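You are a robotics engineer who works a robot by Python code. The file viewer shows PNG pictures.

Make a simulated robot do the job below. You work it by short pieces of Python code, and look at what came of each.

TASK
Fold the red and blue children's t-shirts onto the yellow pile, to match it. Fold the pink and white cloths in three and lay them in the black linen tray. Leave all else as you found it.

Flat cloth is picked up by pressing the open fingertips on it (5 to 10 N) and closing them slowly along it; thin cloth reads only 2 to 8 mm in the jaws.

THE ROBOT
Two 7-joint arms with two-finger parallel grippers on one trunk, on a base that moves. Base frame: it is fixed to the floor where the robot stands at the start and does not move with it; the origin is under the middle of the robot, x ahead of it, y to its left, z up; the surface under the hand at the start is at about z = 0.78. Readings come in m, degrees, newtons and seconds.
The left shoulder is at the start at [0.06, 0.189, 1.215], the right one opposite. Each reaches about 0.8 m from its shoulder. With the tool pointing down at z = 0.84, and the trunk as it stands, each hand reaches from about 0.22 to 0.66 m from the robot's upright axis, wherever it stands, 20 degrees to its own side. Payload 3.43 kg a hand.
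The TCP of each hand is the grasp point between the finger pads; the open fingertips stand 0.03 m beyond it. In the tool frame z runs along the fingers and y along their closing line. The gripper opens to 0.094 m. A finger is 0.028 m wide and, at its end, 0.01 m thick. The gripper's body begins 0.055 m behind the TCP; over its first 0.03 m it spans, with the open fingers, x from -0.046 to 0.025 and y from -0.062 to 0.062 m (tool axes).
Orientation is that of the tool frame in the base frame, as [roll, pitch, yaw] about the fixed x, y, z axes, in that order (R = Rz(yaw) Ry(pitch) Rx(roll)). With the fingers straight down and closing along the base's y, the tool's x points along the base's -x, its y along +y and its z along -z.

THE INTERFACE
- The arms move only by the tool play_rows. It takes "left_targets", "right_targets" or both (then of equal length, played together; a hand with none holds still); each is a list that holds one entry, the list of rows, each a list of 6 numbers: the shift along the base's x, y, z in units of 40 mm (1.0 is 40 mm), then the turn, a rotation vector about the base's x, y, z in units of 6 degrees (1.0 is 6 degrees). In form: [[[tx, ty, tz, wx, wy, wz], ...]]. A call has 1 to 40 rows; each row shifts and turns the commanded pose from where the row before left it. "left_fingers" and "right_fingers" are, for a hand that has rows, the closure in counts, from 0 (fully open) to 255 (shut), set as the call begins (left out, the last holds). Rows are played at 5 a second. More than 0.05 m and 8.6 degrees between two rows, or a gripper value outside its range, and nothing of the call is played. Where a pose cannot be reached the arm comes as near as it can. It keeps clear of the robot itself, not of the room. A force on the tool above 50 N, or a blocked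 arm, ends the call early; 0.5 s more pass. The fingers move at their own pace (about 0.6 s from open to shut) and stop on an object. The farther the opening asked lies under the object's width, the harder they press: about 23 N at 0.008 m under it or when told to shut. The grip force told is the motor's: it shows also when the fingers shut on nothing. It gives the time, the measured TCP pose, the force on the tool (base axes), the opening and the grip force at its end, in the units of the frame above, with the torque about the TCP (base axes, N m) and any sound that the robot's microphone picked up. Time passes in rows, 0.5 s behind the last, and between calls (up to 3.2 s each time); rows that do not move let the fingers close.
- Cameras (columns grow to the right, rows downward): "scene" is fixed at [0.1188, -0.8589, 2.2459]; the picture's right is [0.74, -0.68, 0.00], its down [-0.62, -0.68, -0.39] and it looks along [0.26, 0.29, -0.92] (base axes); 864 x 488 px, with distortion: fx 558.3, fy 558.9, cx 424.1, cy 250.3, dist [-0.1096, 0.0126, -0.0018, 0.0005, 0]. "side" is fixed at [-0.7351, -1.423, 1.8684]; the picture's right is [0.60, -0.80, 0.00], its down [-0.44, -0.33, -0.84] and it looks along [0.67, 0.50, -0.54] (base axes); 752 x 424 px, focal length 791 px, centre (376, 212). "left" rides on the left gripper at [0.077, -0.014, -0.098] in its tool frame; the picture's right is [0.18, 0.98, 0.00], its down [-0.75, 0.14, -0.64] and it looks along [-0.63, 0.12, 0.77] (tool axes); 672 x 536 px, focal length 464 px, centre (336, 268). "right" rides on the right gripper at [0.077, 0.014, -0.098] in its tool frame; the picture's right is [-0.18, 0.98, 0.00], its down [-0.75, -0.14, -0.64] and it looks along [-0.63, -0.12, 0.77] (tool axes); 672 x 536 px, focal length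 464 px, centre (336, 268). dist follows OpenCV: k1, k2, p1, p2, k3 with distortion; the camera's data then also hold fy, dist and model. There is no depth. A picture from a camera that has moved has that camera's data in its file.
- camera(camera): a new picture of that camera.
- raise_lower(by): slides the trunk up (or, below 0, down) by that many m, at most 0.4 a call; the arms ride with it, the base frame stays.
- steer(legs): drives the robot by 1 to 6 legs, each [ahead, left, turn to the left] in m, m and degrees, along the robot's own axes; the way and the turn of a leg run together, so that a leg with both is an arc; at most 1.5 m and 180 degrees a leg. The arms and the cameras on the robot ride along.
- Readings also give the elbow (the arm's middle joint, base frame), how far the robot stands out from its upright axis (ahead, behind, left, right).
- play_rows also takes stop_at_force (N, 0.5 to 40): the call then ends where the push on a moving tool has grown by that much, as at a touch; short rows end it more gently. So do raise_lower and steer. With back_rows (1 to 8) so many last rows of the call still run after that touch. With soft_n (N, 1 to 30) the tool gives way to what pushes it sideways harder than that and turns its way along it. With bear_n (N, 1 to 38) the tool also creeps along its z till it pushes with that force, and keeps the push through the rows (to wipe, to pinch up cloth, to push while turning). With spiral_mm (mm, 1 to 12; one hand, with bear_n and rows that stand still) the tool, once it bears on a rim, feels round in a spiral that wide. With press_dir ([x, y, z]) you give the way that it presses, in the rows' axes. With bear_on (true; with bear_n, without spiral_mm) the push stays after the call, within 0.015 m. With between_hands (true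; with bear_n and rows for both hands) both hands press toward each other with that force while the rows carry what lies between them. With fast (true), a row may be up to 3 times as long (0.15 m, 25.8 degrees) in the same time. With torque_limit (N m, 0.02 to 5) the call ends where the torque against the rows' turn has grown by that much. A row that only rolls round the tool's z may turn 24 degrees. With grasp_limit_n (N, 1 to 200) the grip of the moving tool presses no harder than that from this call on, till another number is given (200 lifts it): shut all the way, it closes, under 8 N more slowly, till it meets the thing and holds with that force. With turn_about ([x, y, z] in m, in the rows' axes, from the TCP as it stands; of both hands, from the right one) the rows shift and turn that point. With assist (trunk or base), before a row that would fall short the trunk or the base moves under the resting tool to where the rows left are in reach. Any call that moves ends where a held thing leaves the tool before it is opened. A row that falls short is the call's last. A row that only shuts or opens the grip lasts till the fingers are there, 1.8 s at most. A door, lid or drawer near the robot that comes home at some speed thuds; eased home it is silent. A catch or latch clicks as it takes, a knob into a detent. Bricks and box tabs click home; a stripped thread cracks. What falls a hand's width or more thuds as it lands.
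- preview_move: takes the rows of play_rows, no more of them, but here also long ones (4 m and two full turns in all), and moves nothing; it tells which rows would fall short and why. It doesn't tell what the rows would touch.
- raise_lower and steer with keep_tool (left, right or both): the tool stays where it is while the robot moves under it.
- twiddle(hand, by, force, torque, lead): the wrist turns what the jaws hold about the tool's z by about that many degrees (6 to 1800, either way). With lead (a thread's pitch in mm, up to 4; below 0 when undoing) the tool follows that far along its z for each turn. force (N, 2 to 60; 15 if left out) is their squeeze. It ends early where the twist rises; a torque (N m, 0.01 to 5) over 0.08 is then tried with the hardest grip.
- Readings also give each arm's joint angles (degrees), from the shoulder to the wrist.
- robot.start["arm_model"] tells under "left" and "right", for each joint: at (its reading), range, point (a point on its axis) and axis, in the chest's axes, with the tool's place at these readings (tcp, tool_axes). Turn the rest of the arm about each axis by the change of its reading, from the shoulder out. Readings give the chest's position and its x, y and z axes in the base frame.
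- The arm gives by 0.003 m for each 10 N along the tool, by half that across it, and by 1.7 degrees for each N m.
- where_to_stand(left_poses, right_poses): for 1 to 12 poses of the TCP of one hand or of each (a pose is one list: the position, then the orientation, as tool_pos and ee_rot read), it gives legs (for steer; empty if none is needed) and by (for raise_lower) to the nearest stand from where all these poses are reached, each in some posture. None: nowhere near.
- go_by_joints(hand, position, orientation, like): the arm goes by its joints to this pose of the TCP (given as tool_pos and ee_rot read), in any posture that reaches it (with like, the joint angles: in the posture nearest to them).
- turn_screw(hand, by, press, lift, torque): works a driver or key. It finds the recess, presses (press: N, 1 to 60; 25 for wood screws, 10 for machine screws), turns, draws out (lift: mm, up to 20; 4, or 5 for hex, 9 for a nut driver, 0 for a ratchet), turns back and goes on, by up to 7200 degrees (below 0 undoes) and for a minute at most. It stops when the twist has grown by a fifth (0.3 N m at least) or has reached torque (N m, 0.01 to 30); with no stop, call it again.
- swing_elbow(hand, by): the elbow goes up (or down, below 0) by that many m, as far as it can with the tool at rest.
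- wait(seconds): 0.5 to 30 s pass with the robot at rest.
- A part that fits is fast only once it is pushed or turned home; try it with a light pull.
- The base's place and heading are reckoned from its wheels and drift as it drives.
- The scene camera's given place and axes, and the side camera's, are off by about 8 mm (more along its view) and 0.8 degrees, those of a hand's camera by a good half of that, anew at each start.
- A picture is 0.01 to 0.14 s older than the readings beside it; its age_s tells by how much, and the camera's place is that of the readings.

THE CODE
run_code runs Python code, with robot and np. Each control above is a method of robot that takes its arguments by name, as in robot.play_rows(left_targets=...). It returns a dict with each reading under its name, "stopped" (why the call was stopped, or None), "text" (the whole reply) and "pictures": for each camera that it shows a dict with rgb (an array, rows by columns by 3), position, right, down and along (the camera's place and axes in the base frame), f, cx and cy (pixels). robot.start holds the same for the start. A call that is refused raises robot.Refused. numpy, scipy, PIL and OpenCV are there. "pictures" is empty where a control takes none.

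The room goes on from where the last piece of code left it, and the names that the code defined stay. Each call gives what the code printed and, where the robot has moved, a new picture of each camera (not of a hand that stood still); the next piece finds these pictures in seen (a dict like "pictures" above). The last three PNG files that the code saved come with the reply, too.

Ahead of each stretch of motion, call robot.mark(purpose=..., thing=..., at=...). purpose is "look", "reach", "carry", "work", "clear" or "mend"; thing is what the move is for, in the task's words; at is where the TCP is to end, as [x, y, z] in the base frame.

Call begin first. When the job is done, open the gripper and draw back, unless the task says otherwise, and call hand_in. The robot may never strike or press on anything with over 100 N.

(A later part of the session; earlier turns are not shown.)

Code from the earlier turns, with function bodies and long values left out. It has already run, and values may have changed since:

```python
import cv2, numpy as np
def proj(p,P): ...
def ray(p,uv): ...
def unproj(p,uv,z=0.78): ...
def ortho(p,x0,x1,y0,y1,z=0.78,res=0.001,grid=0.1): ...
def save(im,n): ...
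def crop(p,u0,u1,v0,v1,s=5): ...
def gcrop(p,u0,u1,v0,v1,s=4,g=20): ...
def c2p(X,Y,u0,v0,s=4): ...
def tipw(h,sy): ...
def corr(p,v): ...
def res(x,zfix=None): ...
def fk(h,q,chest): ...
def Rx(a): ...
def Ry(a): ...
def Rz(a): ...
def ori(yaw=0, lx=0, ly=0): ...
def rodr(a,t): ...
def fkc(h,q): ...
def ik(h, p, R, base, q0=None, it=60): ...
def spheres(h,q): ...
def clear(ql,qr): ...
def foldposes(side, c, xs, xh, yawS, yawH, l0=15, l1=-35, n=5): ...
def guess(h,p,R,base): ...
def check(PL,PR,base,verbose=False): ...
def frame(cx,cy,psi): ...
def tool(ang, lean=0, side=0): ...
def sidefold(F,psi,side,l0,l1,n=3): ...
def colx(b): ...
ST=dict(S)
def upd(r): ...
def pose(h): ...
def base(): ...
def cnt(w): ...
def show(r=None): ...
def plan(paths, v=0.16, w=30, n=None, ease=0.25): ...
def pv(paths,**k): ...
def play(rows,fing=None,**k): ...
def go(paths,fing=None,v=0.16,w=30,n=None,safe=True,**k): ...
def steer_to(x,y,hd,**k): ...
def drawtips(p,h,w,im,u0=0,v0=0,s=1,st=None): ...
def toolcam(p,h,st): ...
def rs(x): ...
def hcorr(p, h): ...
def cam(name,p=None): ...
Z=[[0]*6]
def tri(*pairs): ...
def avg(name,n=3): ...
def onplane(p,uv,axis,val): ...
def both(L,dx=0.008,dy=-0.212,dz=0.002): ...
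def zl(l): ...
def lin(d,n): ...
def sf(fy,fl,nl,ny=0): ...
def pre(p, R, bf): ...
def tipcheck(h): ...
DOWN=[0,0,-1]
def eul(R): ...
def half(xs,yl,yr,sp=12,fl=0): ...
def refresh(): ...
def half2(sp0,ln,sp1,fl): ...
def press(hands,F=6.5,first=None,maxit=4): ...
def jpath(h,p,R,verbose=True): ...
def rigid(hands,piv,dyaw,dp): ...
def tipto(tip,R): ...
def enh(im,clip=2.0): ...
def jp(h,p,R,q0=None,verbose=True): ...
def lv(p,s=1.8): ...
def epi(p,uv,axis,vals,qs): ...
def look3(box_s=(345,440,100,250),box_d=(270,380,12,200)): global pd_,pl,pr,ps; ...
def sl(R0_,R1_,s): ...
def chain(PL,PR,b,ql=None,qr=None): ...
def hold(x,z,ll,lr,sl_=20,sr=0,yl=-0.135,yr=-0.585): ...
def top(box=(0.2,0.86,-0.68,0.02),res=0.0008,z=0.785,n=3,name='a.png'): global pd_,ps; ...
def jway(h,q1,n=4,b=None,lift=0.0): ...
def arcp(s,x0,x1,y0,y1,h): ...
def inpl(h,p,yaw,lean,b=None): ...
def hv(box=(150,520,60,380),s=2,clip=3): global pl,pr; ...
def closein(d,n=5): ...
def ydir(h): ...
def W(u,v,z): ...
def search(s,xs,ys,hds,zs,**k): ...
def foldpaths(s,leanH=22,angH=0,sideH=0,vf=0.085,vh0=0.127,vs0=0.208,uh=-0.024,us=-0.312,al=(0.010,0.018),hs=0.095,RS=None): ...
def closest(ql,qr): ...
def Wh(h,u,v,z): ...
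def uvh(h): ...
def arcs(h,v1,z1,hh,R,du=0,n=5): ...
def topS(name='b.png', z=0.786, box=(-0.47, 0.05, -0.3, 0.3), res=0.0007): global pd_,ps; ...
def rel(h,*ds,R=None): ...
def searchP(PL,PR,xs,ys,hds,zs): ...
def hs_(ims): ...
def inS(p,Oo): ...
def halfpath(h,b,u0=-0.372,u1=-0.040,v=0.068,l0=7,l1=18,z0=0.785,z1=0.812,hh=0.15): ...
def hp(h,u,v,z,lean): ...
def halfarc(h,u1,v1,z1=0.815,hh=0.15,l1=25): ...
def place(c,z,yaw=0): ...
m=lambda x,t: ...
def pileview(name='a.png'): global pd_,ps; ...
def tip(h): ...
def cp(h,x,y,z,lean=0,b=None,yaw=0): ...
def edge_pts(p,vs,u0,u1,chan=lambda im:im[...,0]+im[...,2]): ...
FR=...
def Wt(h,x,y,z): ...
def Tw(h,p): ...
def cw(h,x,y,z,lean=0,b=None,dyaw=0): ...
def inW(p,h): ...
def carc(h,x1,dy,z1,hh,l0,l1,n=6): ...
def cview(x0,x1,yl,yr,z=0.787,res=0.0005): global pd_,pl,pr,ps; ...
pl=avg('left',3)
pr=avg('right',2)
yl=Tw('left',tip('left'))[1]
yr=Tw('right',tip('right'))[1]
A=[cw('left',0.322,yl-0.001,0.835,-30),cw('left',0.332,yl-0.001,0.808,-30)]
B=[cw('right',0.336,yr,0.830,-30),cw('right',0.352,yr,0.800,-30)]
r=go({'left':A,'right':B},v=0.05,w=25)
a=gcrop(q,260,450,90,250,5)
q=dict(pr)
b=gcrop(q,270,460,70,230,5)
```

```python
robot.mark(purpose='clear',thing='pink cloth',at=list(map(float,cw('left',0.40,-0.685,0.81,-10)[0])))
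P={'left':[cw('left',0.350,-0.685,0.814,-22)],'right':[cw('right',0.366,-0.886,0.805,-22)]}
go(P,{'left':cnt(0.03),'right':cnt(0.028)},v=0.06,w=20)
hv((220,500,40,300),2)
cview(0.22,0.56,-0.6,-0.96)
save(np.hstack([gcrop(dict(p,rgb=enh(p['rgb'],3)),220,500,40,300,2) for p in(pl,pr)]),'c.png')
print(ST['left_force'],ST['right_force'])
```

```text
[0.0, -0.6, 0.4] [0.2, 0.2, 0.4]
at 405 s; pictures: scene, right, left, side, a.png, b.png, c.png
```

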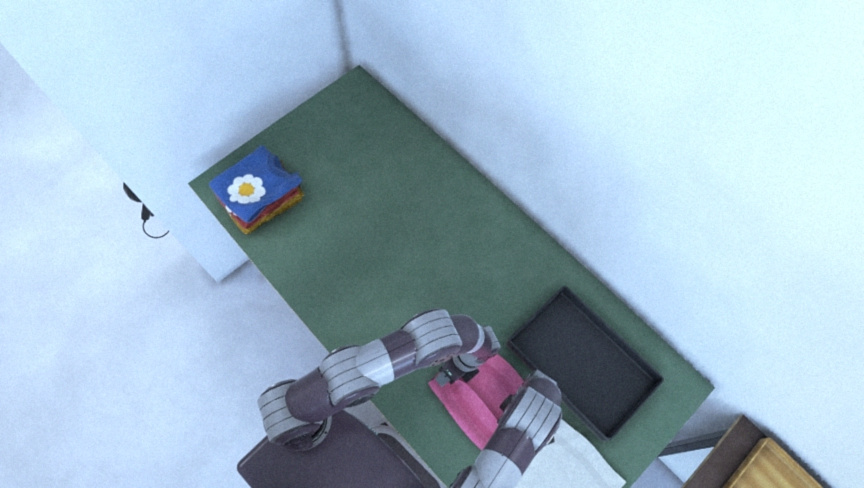

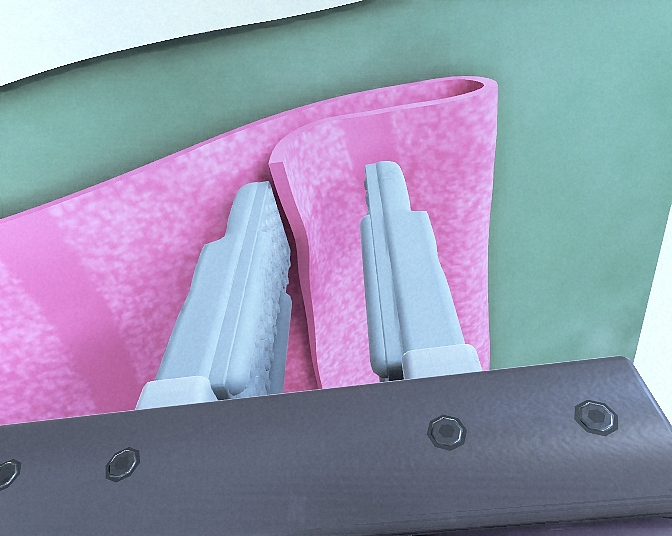

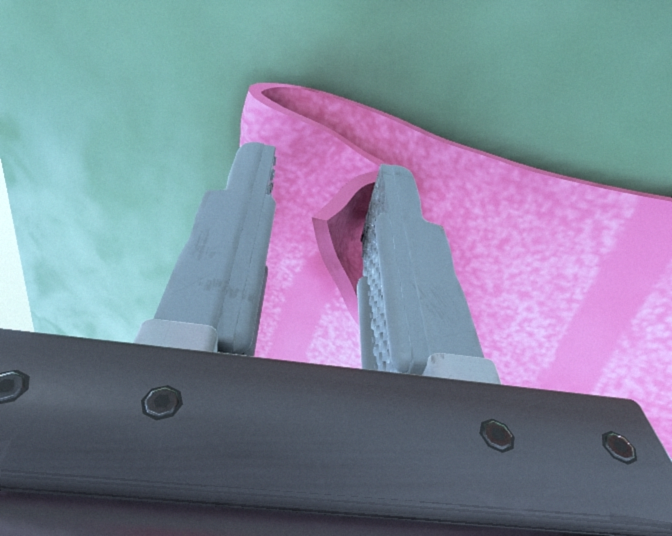

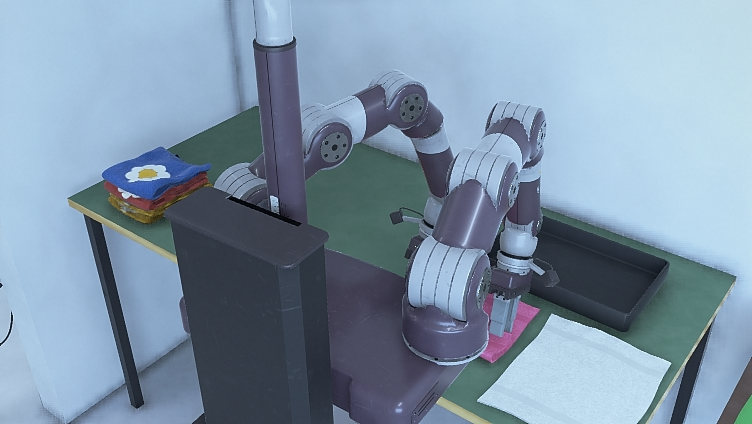

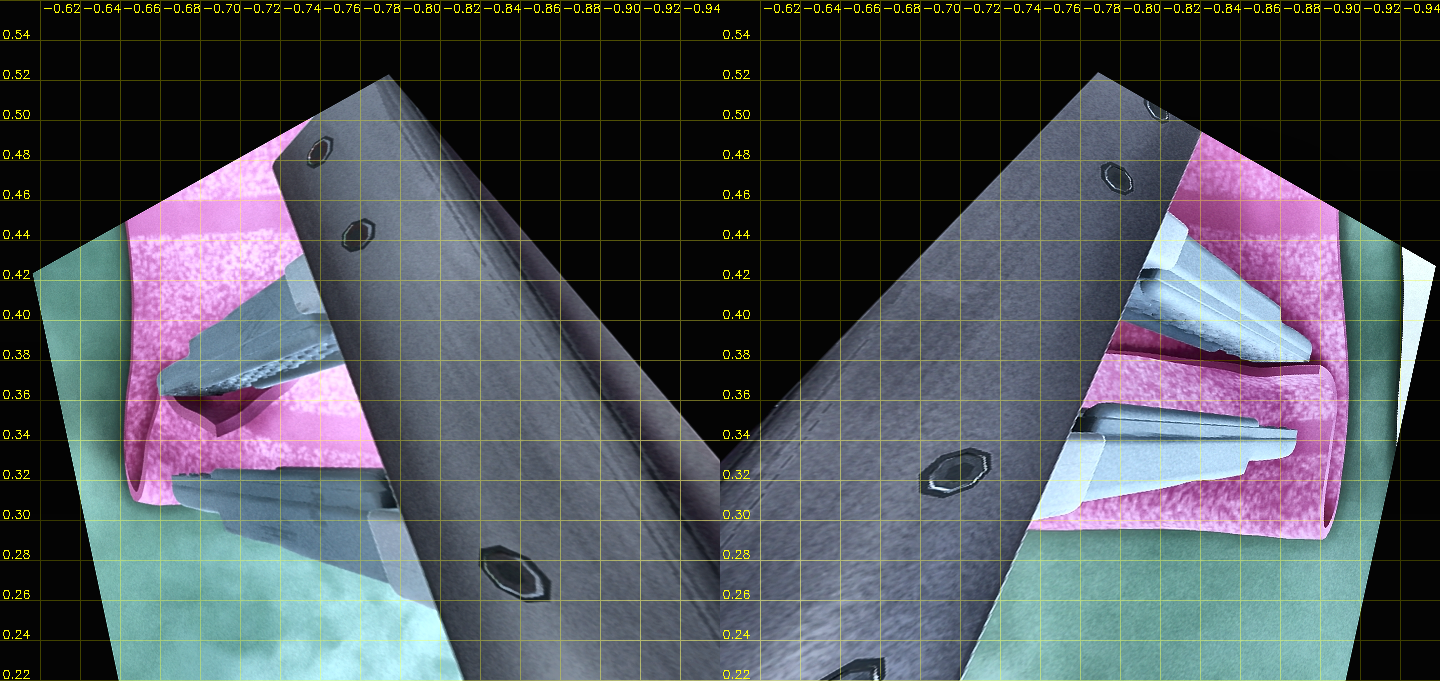

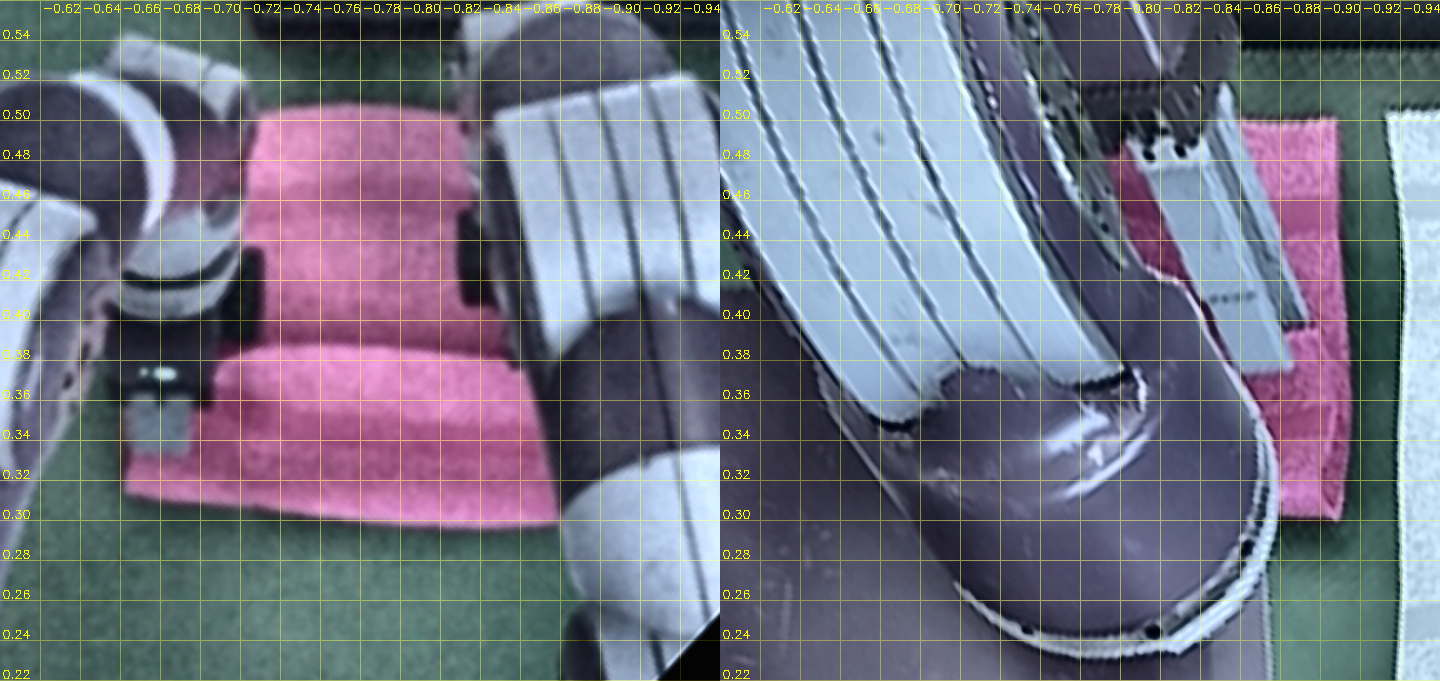

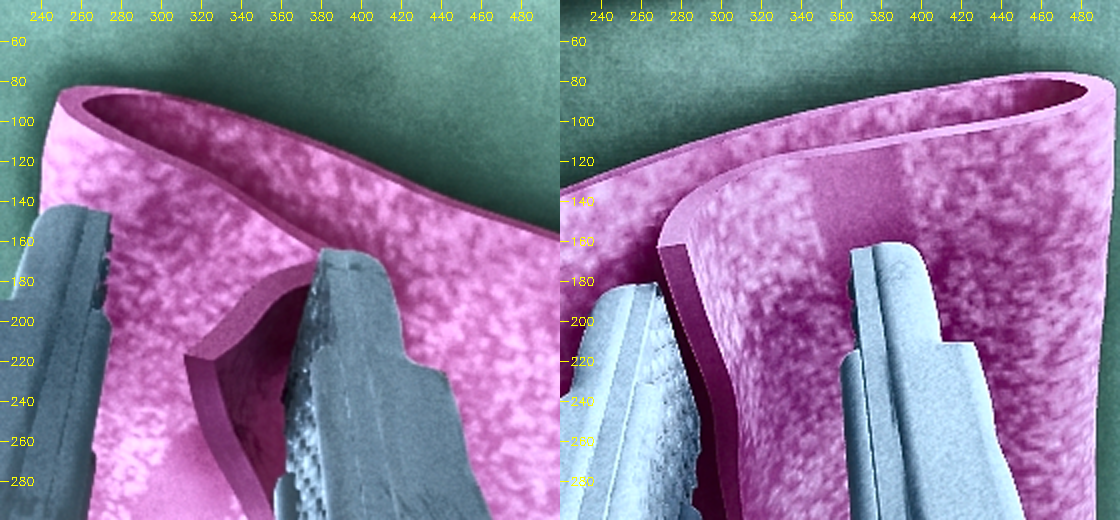

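```python
robot.mark(purpose='clear',thing='pink cloth',at=list(map(float,cw('left',0.44,-0.68,0.825,-6)[0])))
P={'left':[cw('left',0.385,-0.683,0.812,-14),cw('left',0.415,-0.682,0.812,-8),cw('left',0.445,-0.68,0.825,-4)],
   'right':[cw('right',0.395,-0.886,0.808,-14),cw('right',0.42,-0.886,0.812,-8),cw('right',0.445,-0.886,0.825,-4)]}
go(P,v=0.07,w=20)
cview(0.26,0.58,-0.6,-0.96)
print(ST['left_force'],ST['right_force'])
```

```text
[0.0, -0.5, 0.0] [0.1, 0.4, 0.5]
at 408 s; pictures: scene, right, left, side, a.png, b.png
```

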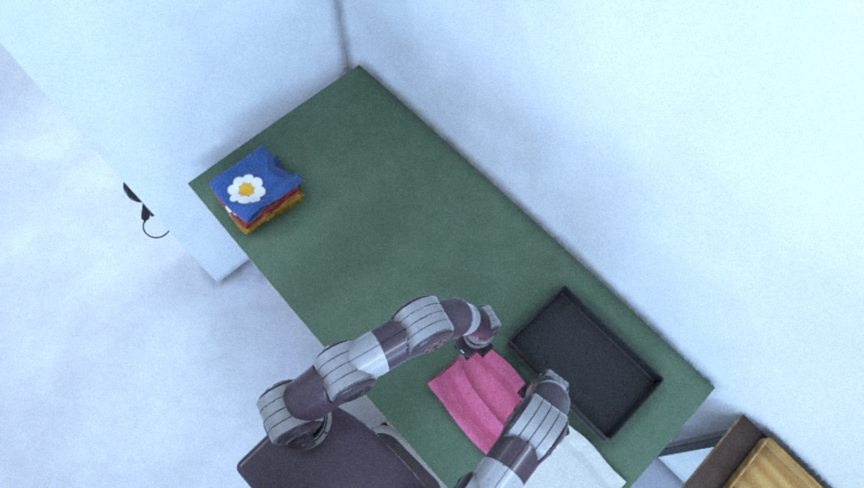

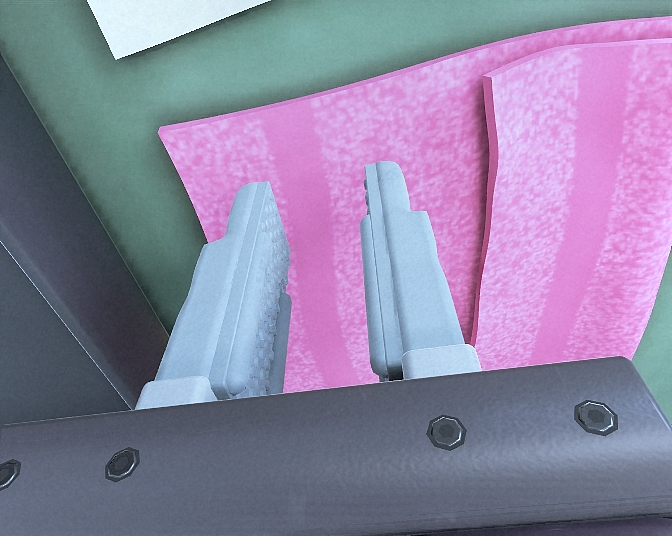

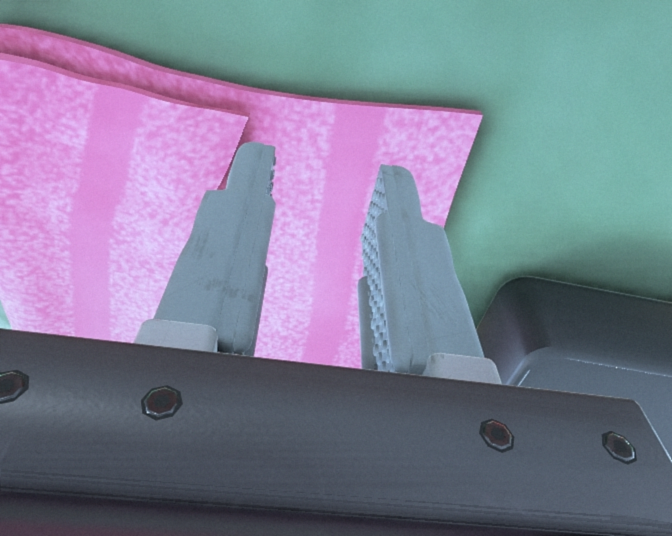

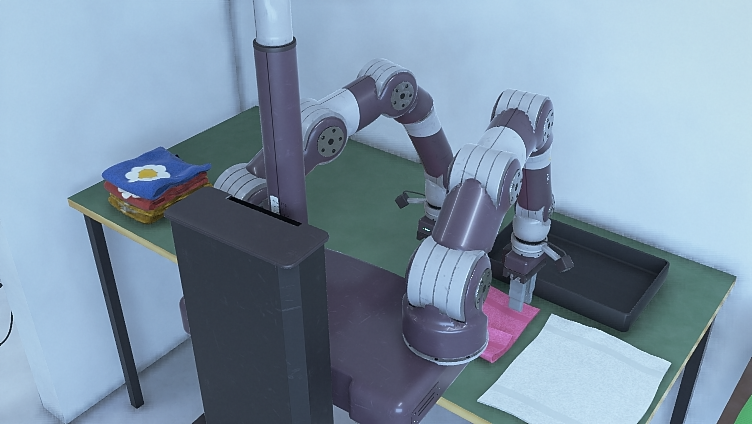

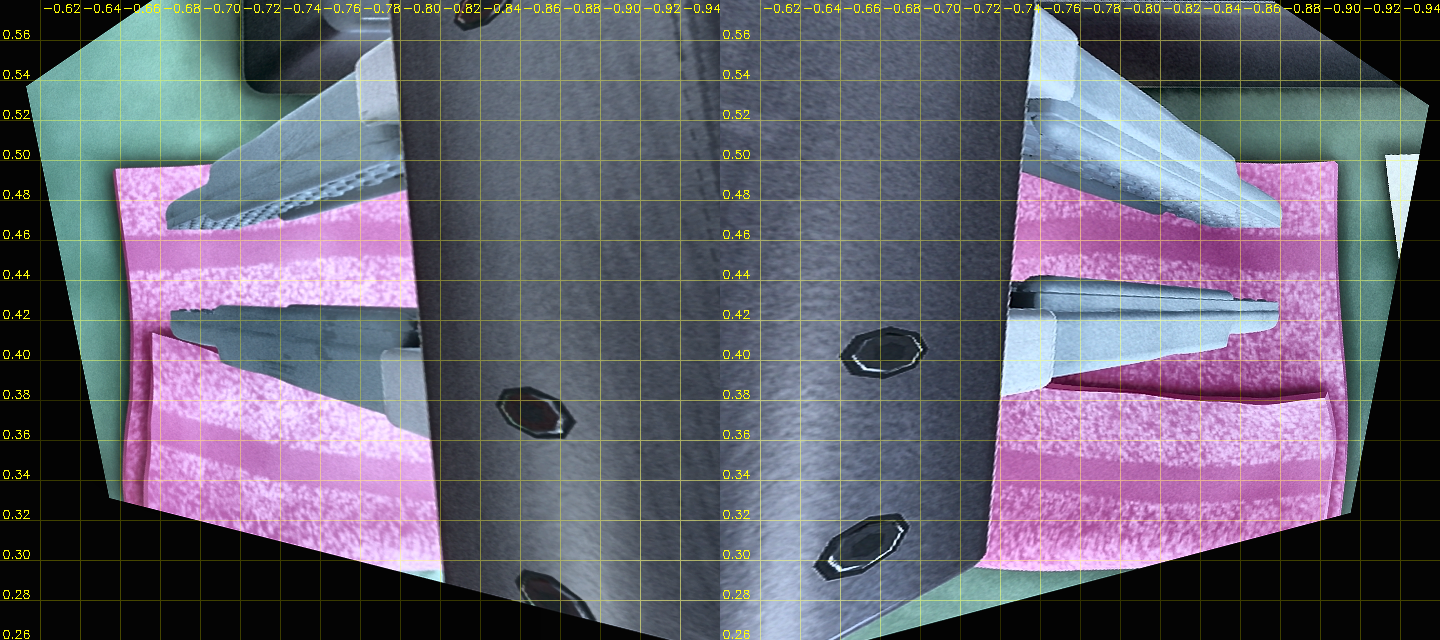

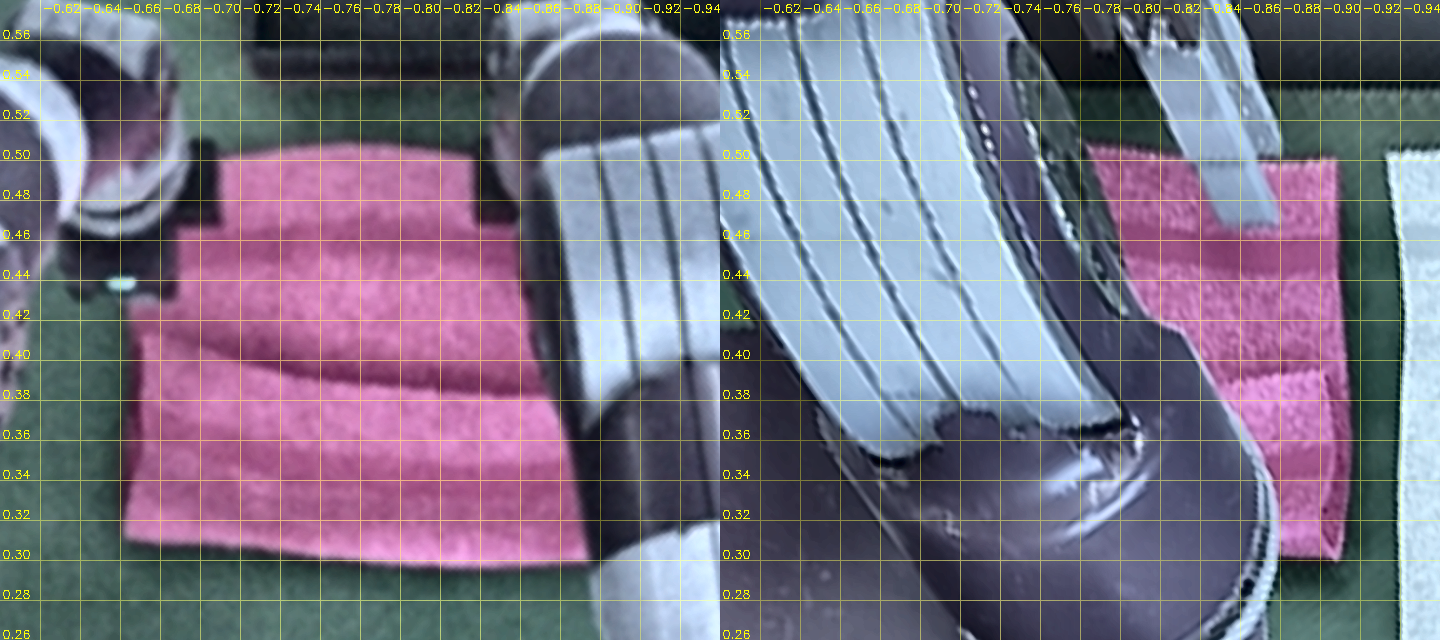

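```python
robot.mark(purpose='reach',thing='pink cloth',at=list(map(float,cw('left',0.478,-0.675,0.786,0)[0])))
P={'left':[cw('left',0.472,-0.676,0.812,-1),cw('left',0.478,-0.675,0.790,0)],
   'right':[cw('right',0.474,-0.890,0.812,-1),cw('right',0.480,-0.891,0.790,0)]}
go(P,{'left':cnt(0.03),'right':cnt(0.03)},v=0.08,w=20)
r=play({h:Z*6 for h in P},bear_n=6.5,press_dir=DOWN)
for h in P: print(Tw(h,tip(h)).round(4),ST[h+'_force'],ST[h+'_gripper_width'])
hv((220,500,60,320),2)
```

```text
[ 0.478  -0.6748  0.7812] [-1.0, -1.4, 5.6] 0.03
[ 0.4801 -0.8912  0.7855] [0.2, 0.6, 6.0] 0.0278
at 411 s; pictures: scene, right, left, side, a.png
```

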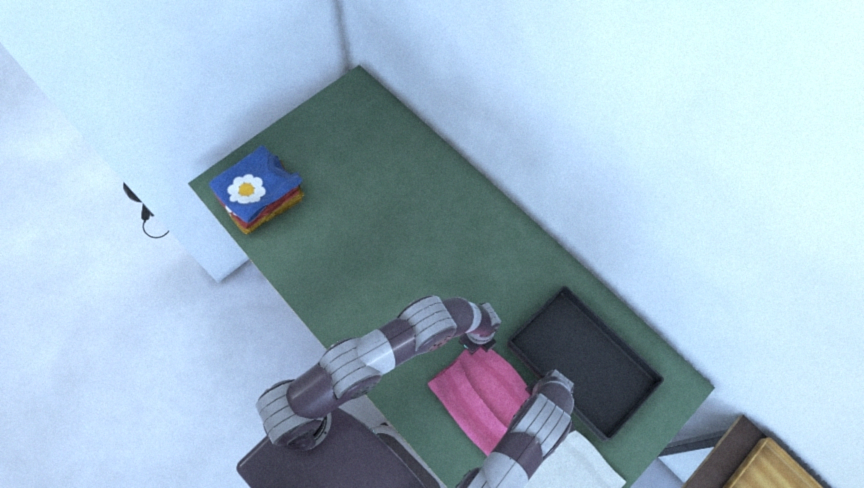

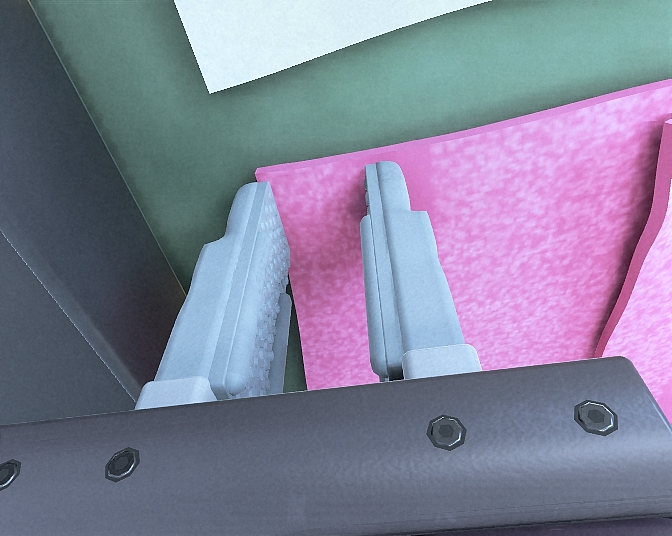

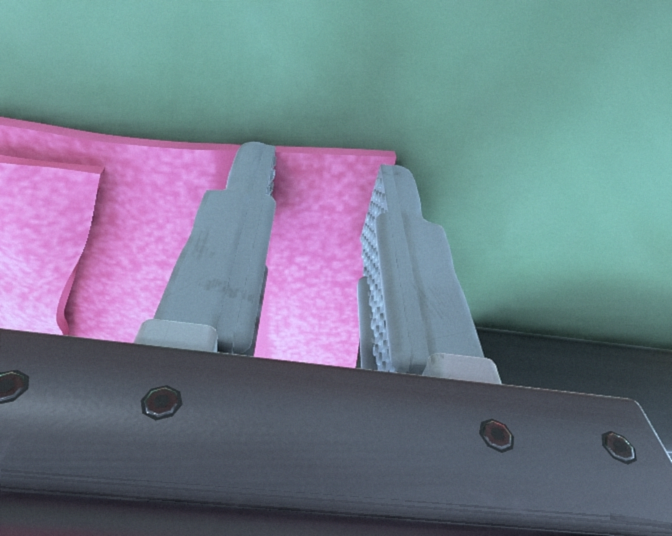

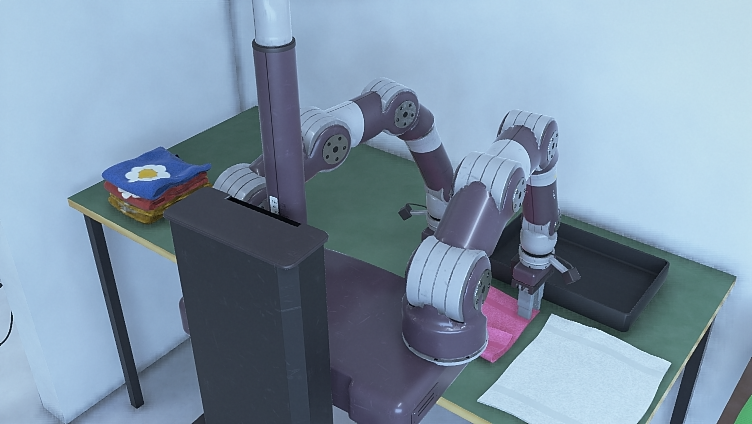

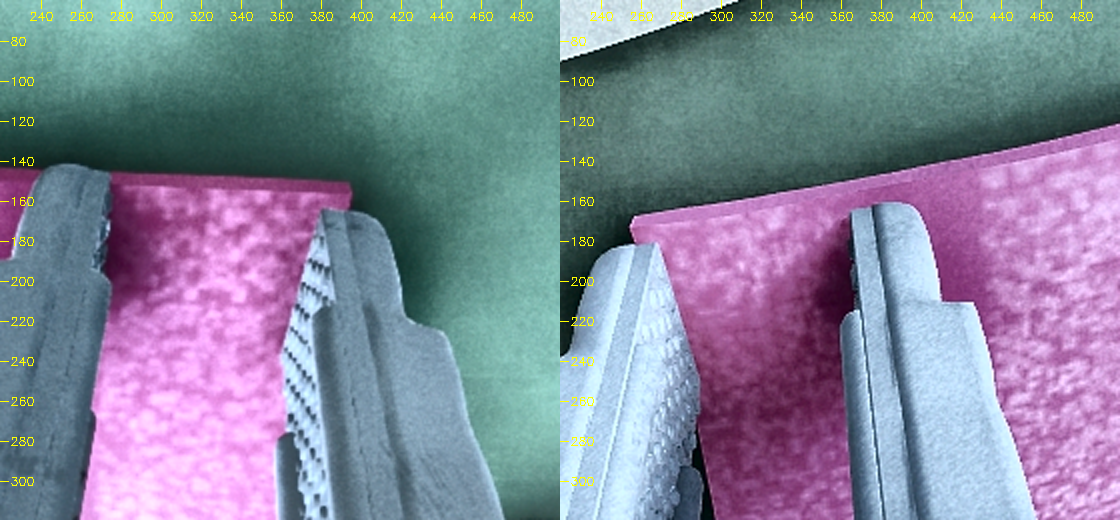

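```python
robot.mark(purpose='work',thing='pink cloth',at=list(map(float,cw('left',0.36,-0.672,0.812,35)[0])))
XWd=Rz(FR['yaw'])@np.array([1.,0,0])
closein({'left':-XWd*0.013,'right':-XWd*0.012},6)
for h in P: print(Tw(h,tip(h)).round(4),ST[h+'_force'],ST[h+'_gripper_width'])
hv((220,500,60,320),2)
PL=carc('left',0.385,0.002,0.82,0.04,0,45);PR=carc('right',0.36,-0.002,0.82,0.048,0,45)
chain(PL,PR,base())
```

```text
[ 0.4657 -0.6751  0.7816] [0.0, -1.3, 5.0] 0.0015
[ 0.4691 -0.8911  0.786 ] [1.3, 2.3, 7.1] 0.0079
[ 0.429 -0.707  0.838] [-16.  55.  14.  93.  -0.  11. -77.] 0.0 | [ 0.426 -0.925  0.845] [ -5.  48.  22.  93.   0.   9. -82.] 0.0001 [0.122 0.24 ]
[ 0.411 -0.705  0.858] [-16.  47.  19. 103.   0.  -3. -77.] 0.0001 | [ 0.402 -0.925  0.868] [ -6.  39.  27. 104.   0.  -5. -81.] 0.0003 [0.128 0.206]
[ 0.387 -0.702  0.869] [-17.  41.  24. 111.   0. -18. -76.] 0.0 | [ 0.371 -0.924  0.879] [ -6.  32.  33. 113.  -0. -21. -80.] 0.0001 [0.135 0.156]
[ 0.363 -0.7    0.868] [-18.  39.  30. 117.   0. -36. -76.] 0.0001 | [ 0.341 -0.924  0.876] [ -7.  30.  40. 119.  -0. -40. -80.] 0.0001 [0.142 0.101]
[ 0.346 -0.697  0.857] [-18.  41.  36. 118.   0. -53. -75.] 0.0001 | [ 0.318 -0.924  0.862] [ -7.  33.  49. 119.  -0. -59. -79.] 0.0001 [0.146 0.056]
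[ 0.337 -0.696  0.841] [-18.  47.  42. 115.   0. -68. -75.] 0.0 | [ 0.307 -0.924  0.841] [ -8.  40.  56. 113.  -0. -74. -79.] 0.0 [0.141 0.026]
at 412 s; pictures: scene, right, left, side, a.png
```

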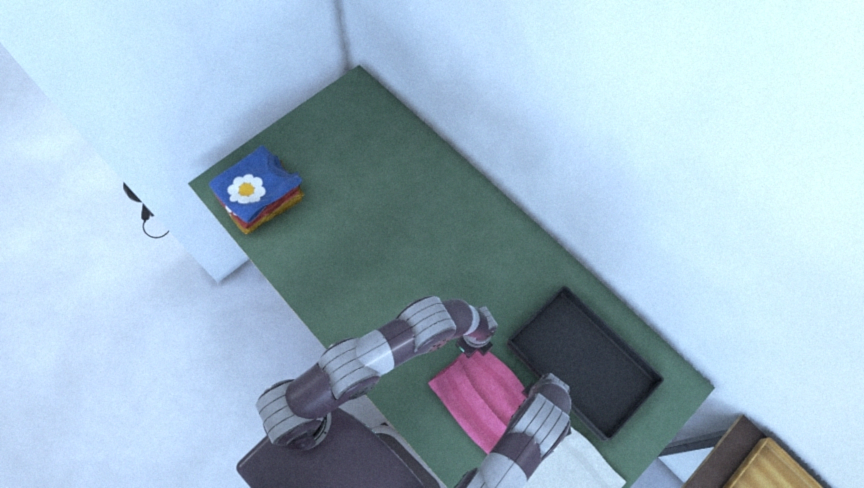

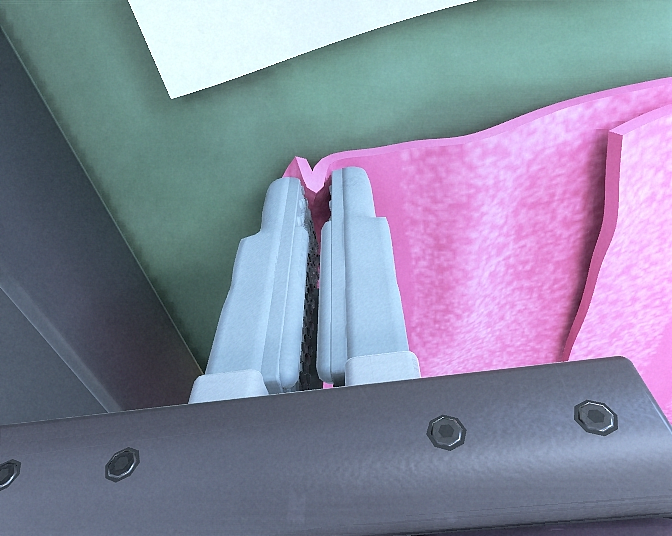

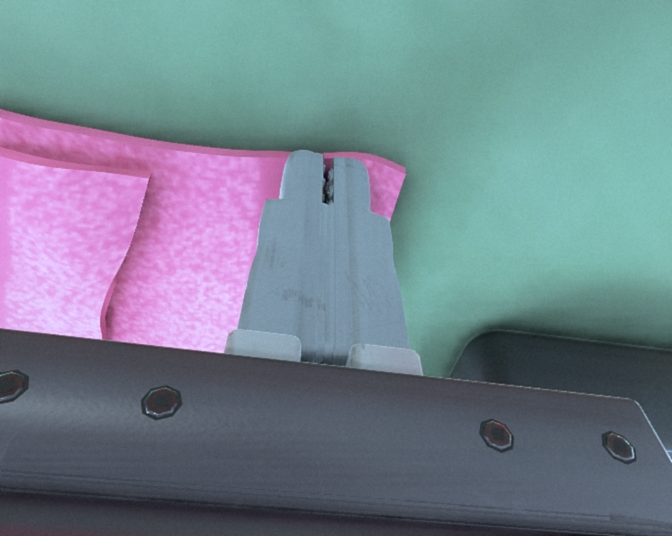

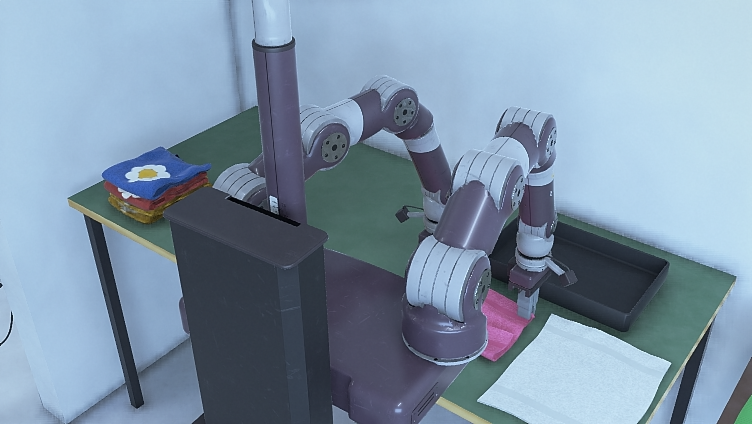

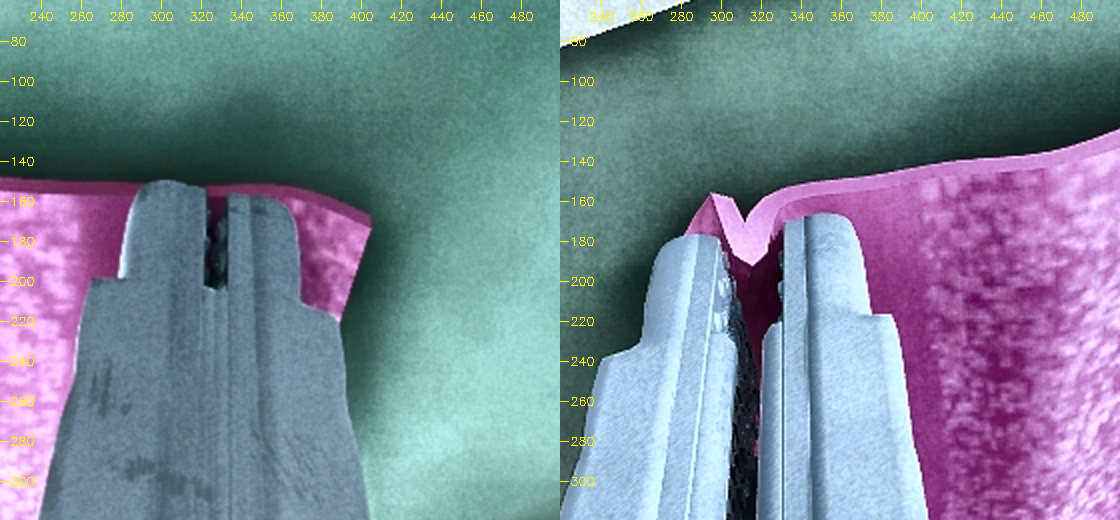

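```python
cview(0.36,0.56,-0.6,-0.96,z=0.785,res=0.0004)
print(unproj(inW(pl,'left'),[[405,174],[390,215]],0.787),unproj(inW(pl,'left'),[[405,174],[390,215]],0.792))
```

```text
[[ 0.48883367 -0.6610329   0.787     ]
 [ 0.48817087 -0.67556103  0.787     ]] [[ 0.48751245 -0.6584731   0.792     ]
 [ 0.48687729 -0.67239523  0.792     ]]
at 412 s; pictures: a.png, b.png
```

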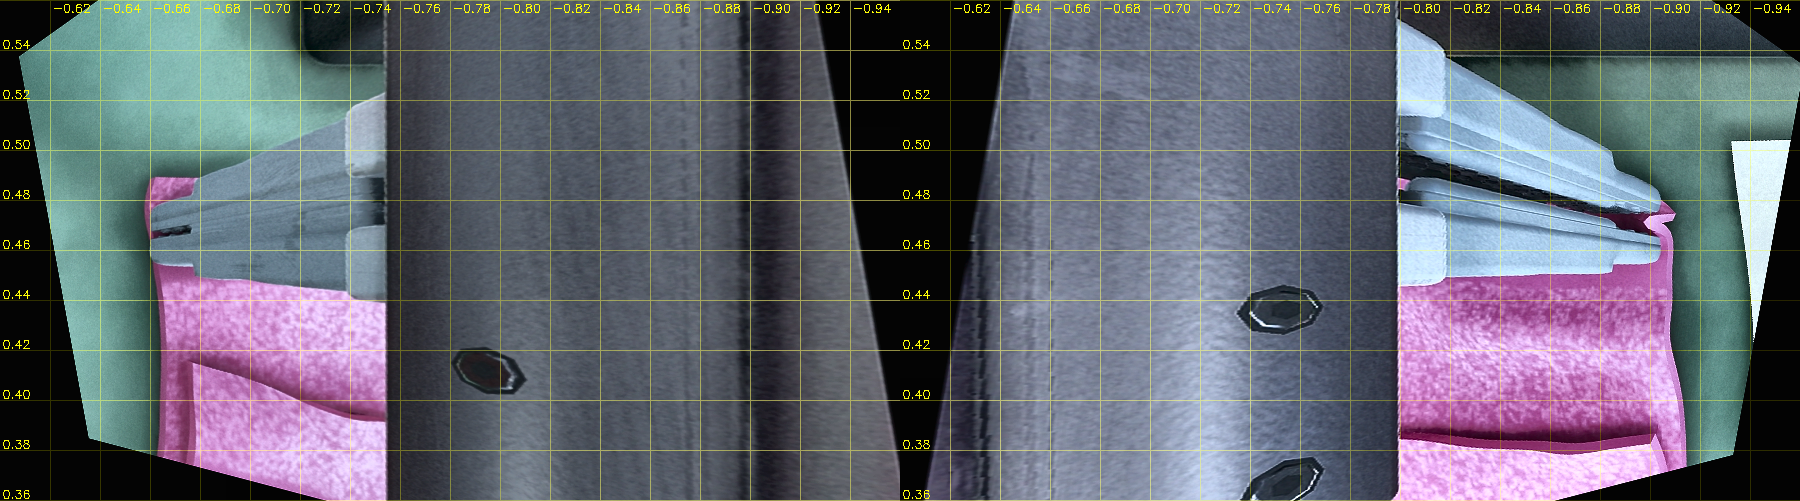

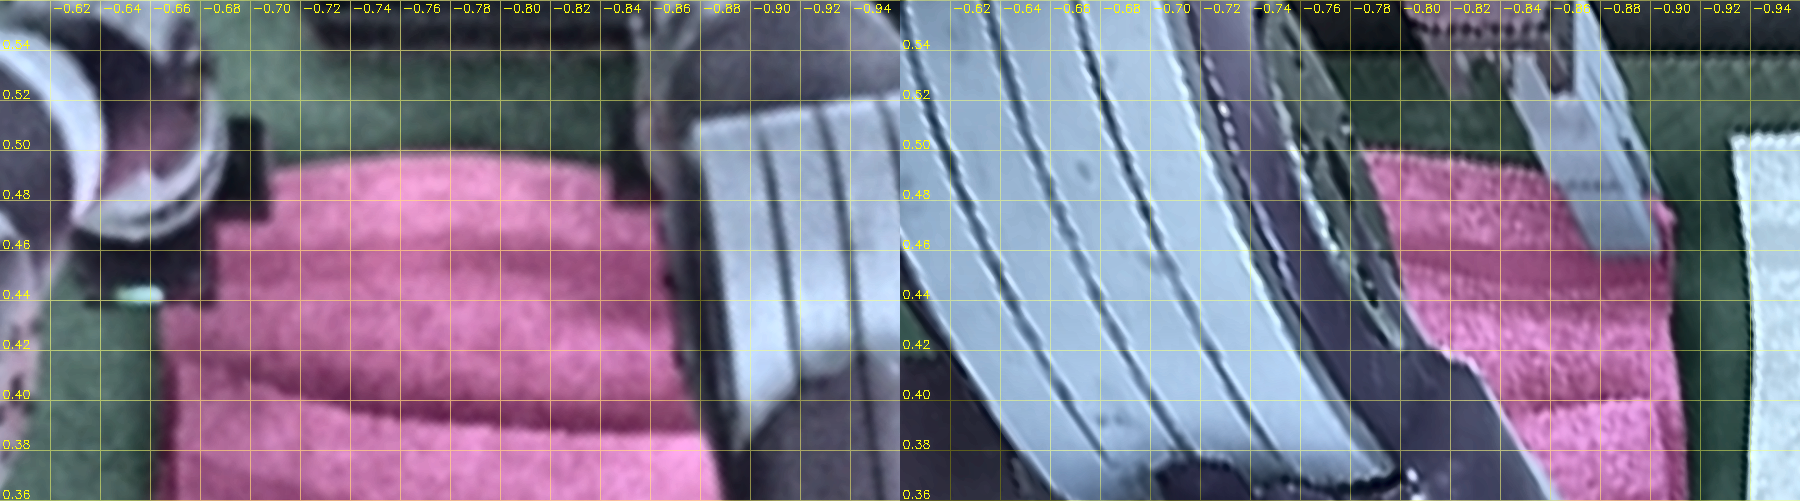

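```python
robot.mark(purpose='mend',thing='pink cloth',at=list(map(float,cw('left',0.481,-0.677,0.785,-4)[0])))
go({'left':[cw('left',0.467,-0.6755,0.792,-1),cw('left',0.478,-0.677,0.803,-4)]},v=0.06)
pl=cam('left');q=gcrop(dict(pl,rgb=enh(pl['rgb'],3)),220,500,60,320,2);save(q,'c.png')
save(enh(ortho(inW(pl,'left'),0.36,0.56,-0.8,-0.6,0.785,0.0004,0.02),2),'a.png')
```

```text
at 414 s; pictures: scene, left, side, c.png, a.png
```

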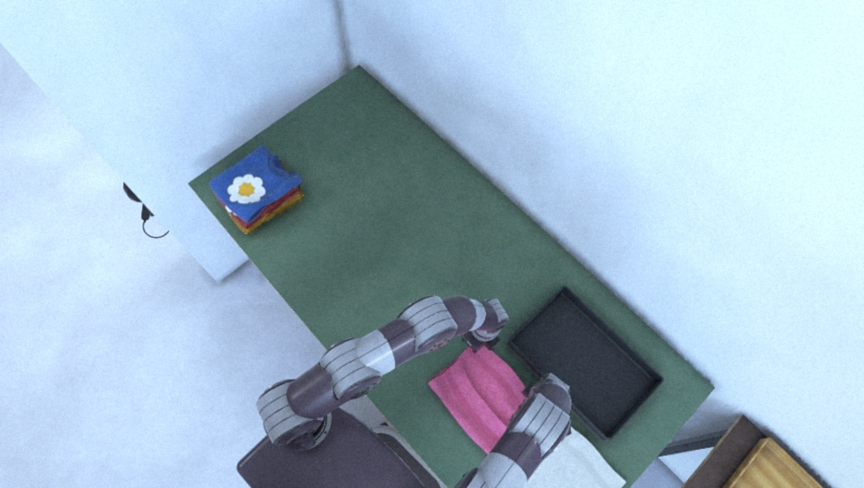

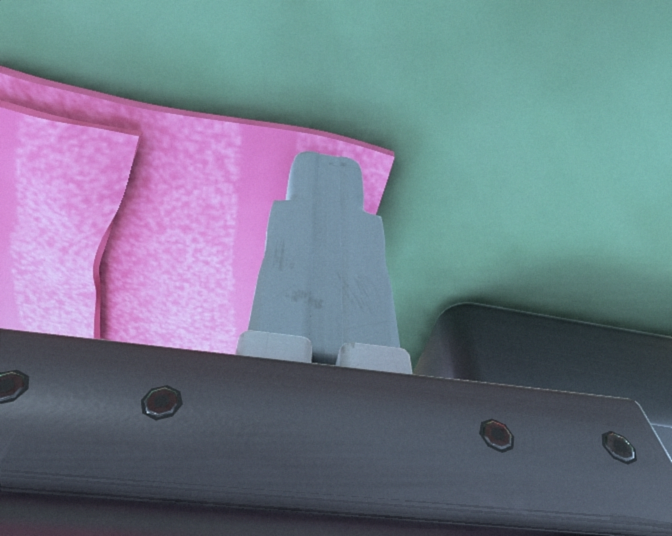

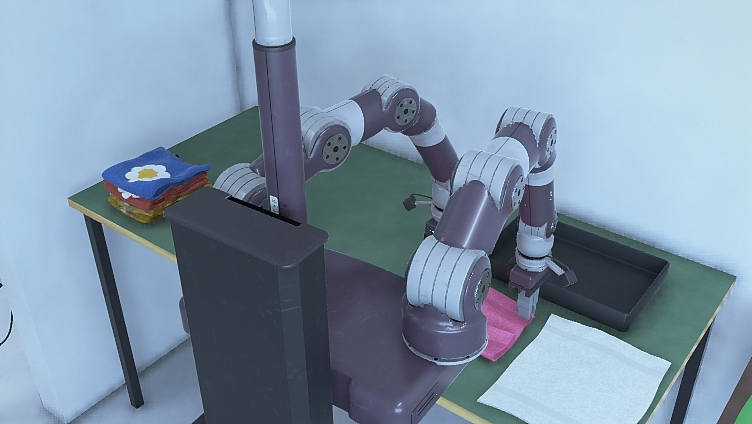

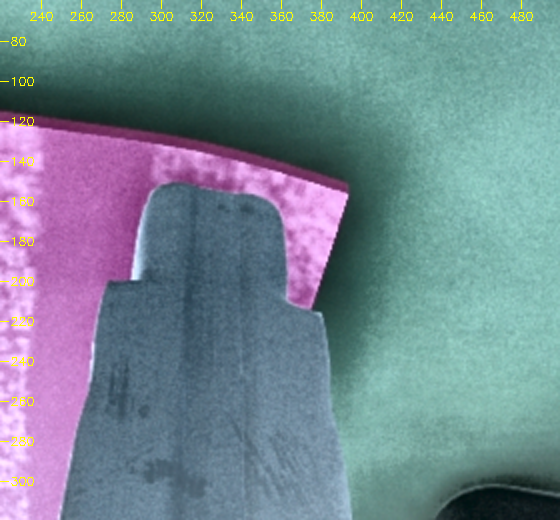

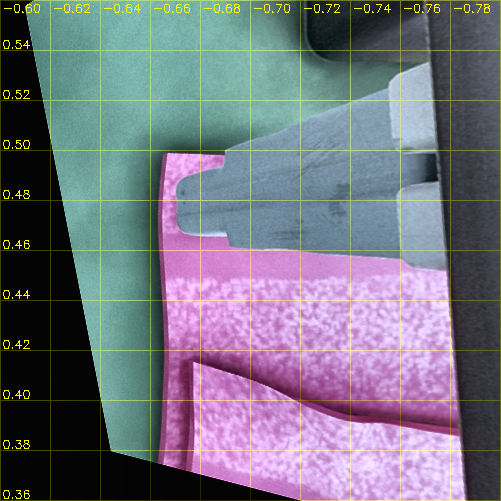

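```python
go({'left':[cw('left',0.486,-0.680,0.800,-4),cw('left',0.4865,-0.680,0.787,-4)]},{'left':cnt(0.034)},v=0.04)
r=play({'left':Z*6},bear_n=6.5,press_dir=DOWN)
print(Tw('left',tip('left')).round(4),ST['left_force'],ST['left_gripper_width'])
pl=cam('left');save(gcrop(dict(pl,rgb=enh(pl['rgb'],3)),220,500,60,320,2),'c.png')
```

```text
[ 0.4867 -0.6798  0.7797] [-0.2, -0.8, 5.5] 0.034
at 417 s; pictures: scene, left, side, c.png
```

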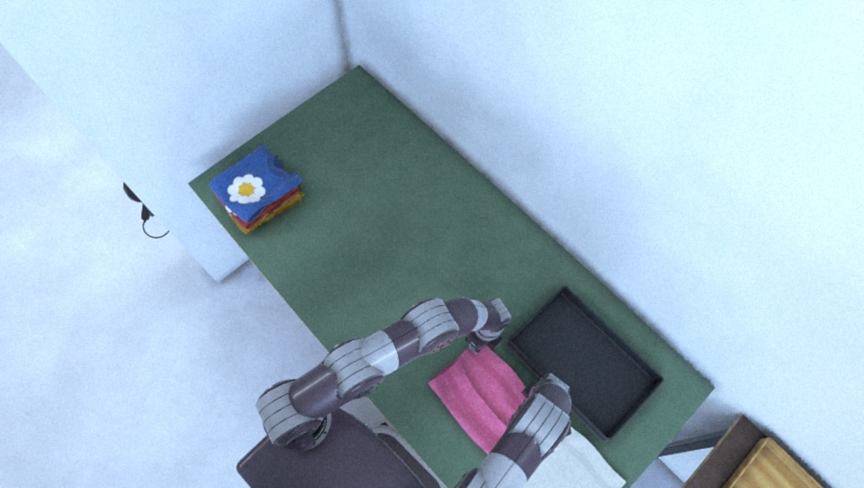

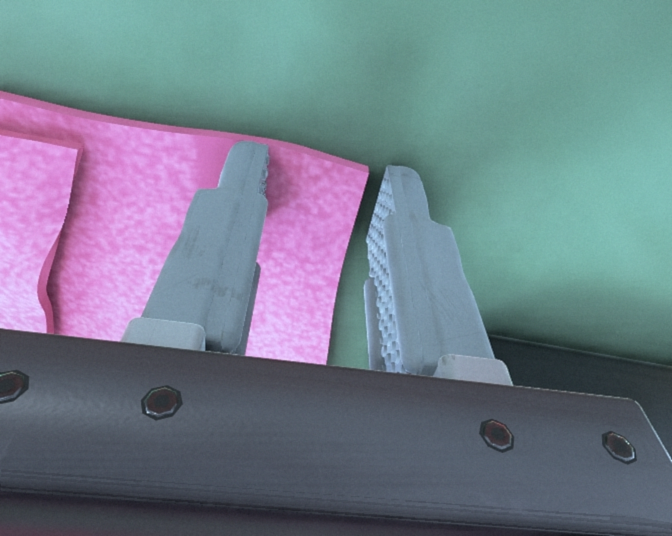

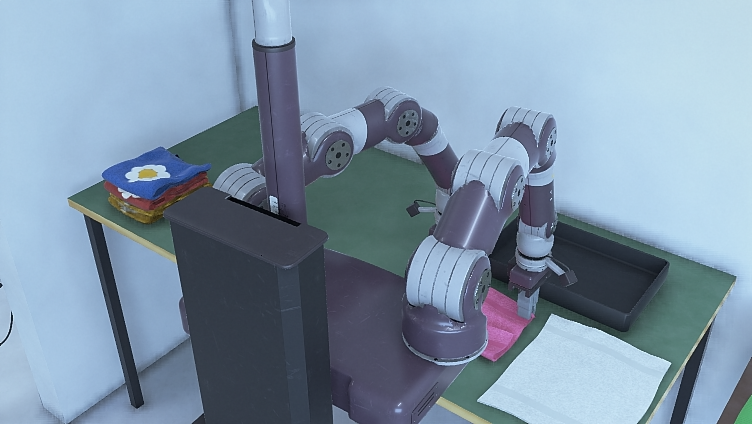

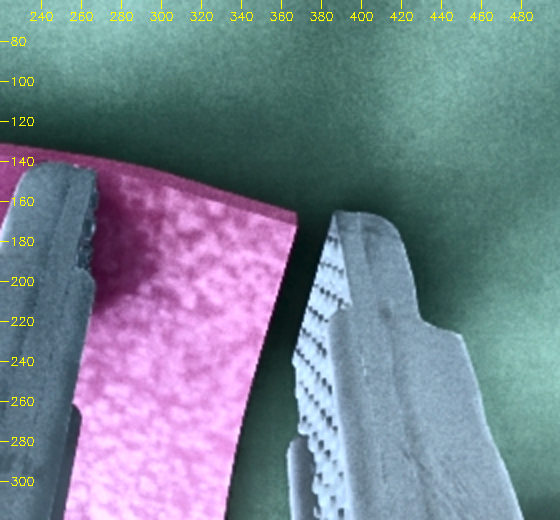

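```python
closein({'left':-XWd*0.014},6)
for h in P: print(Tw(h,tip(h)).round(4),ST[h+'_force'],ST[h+'_gripper_width'])
hv((220,500,60,320),2)
```

```text
[ 0.4746 -0.6803  0.7806] [2.0, -0.2, 6.5] 0.0045
[ 0.4689 -0.8913  0.7858] [0.6, 1.5, 7.3] 0.0079
at 418 s; pictures: scene, left, side, a.png
```

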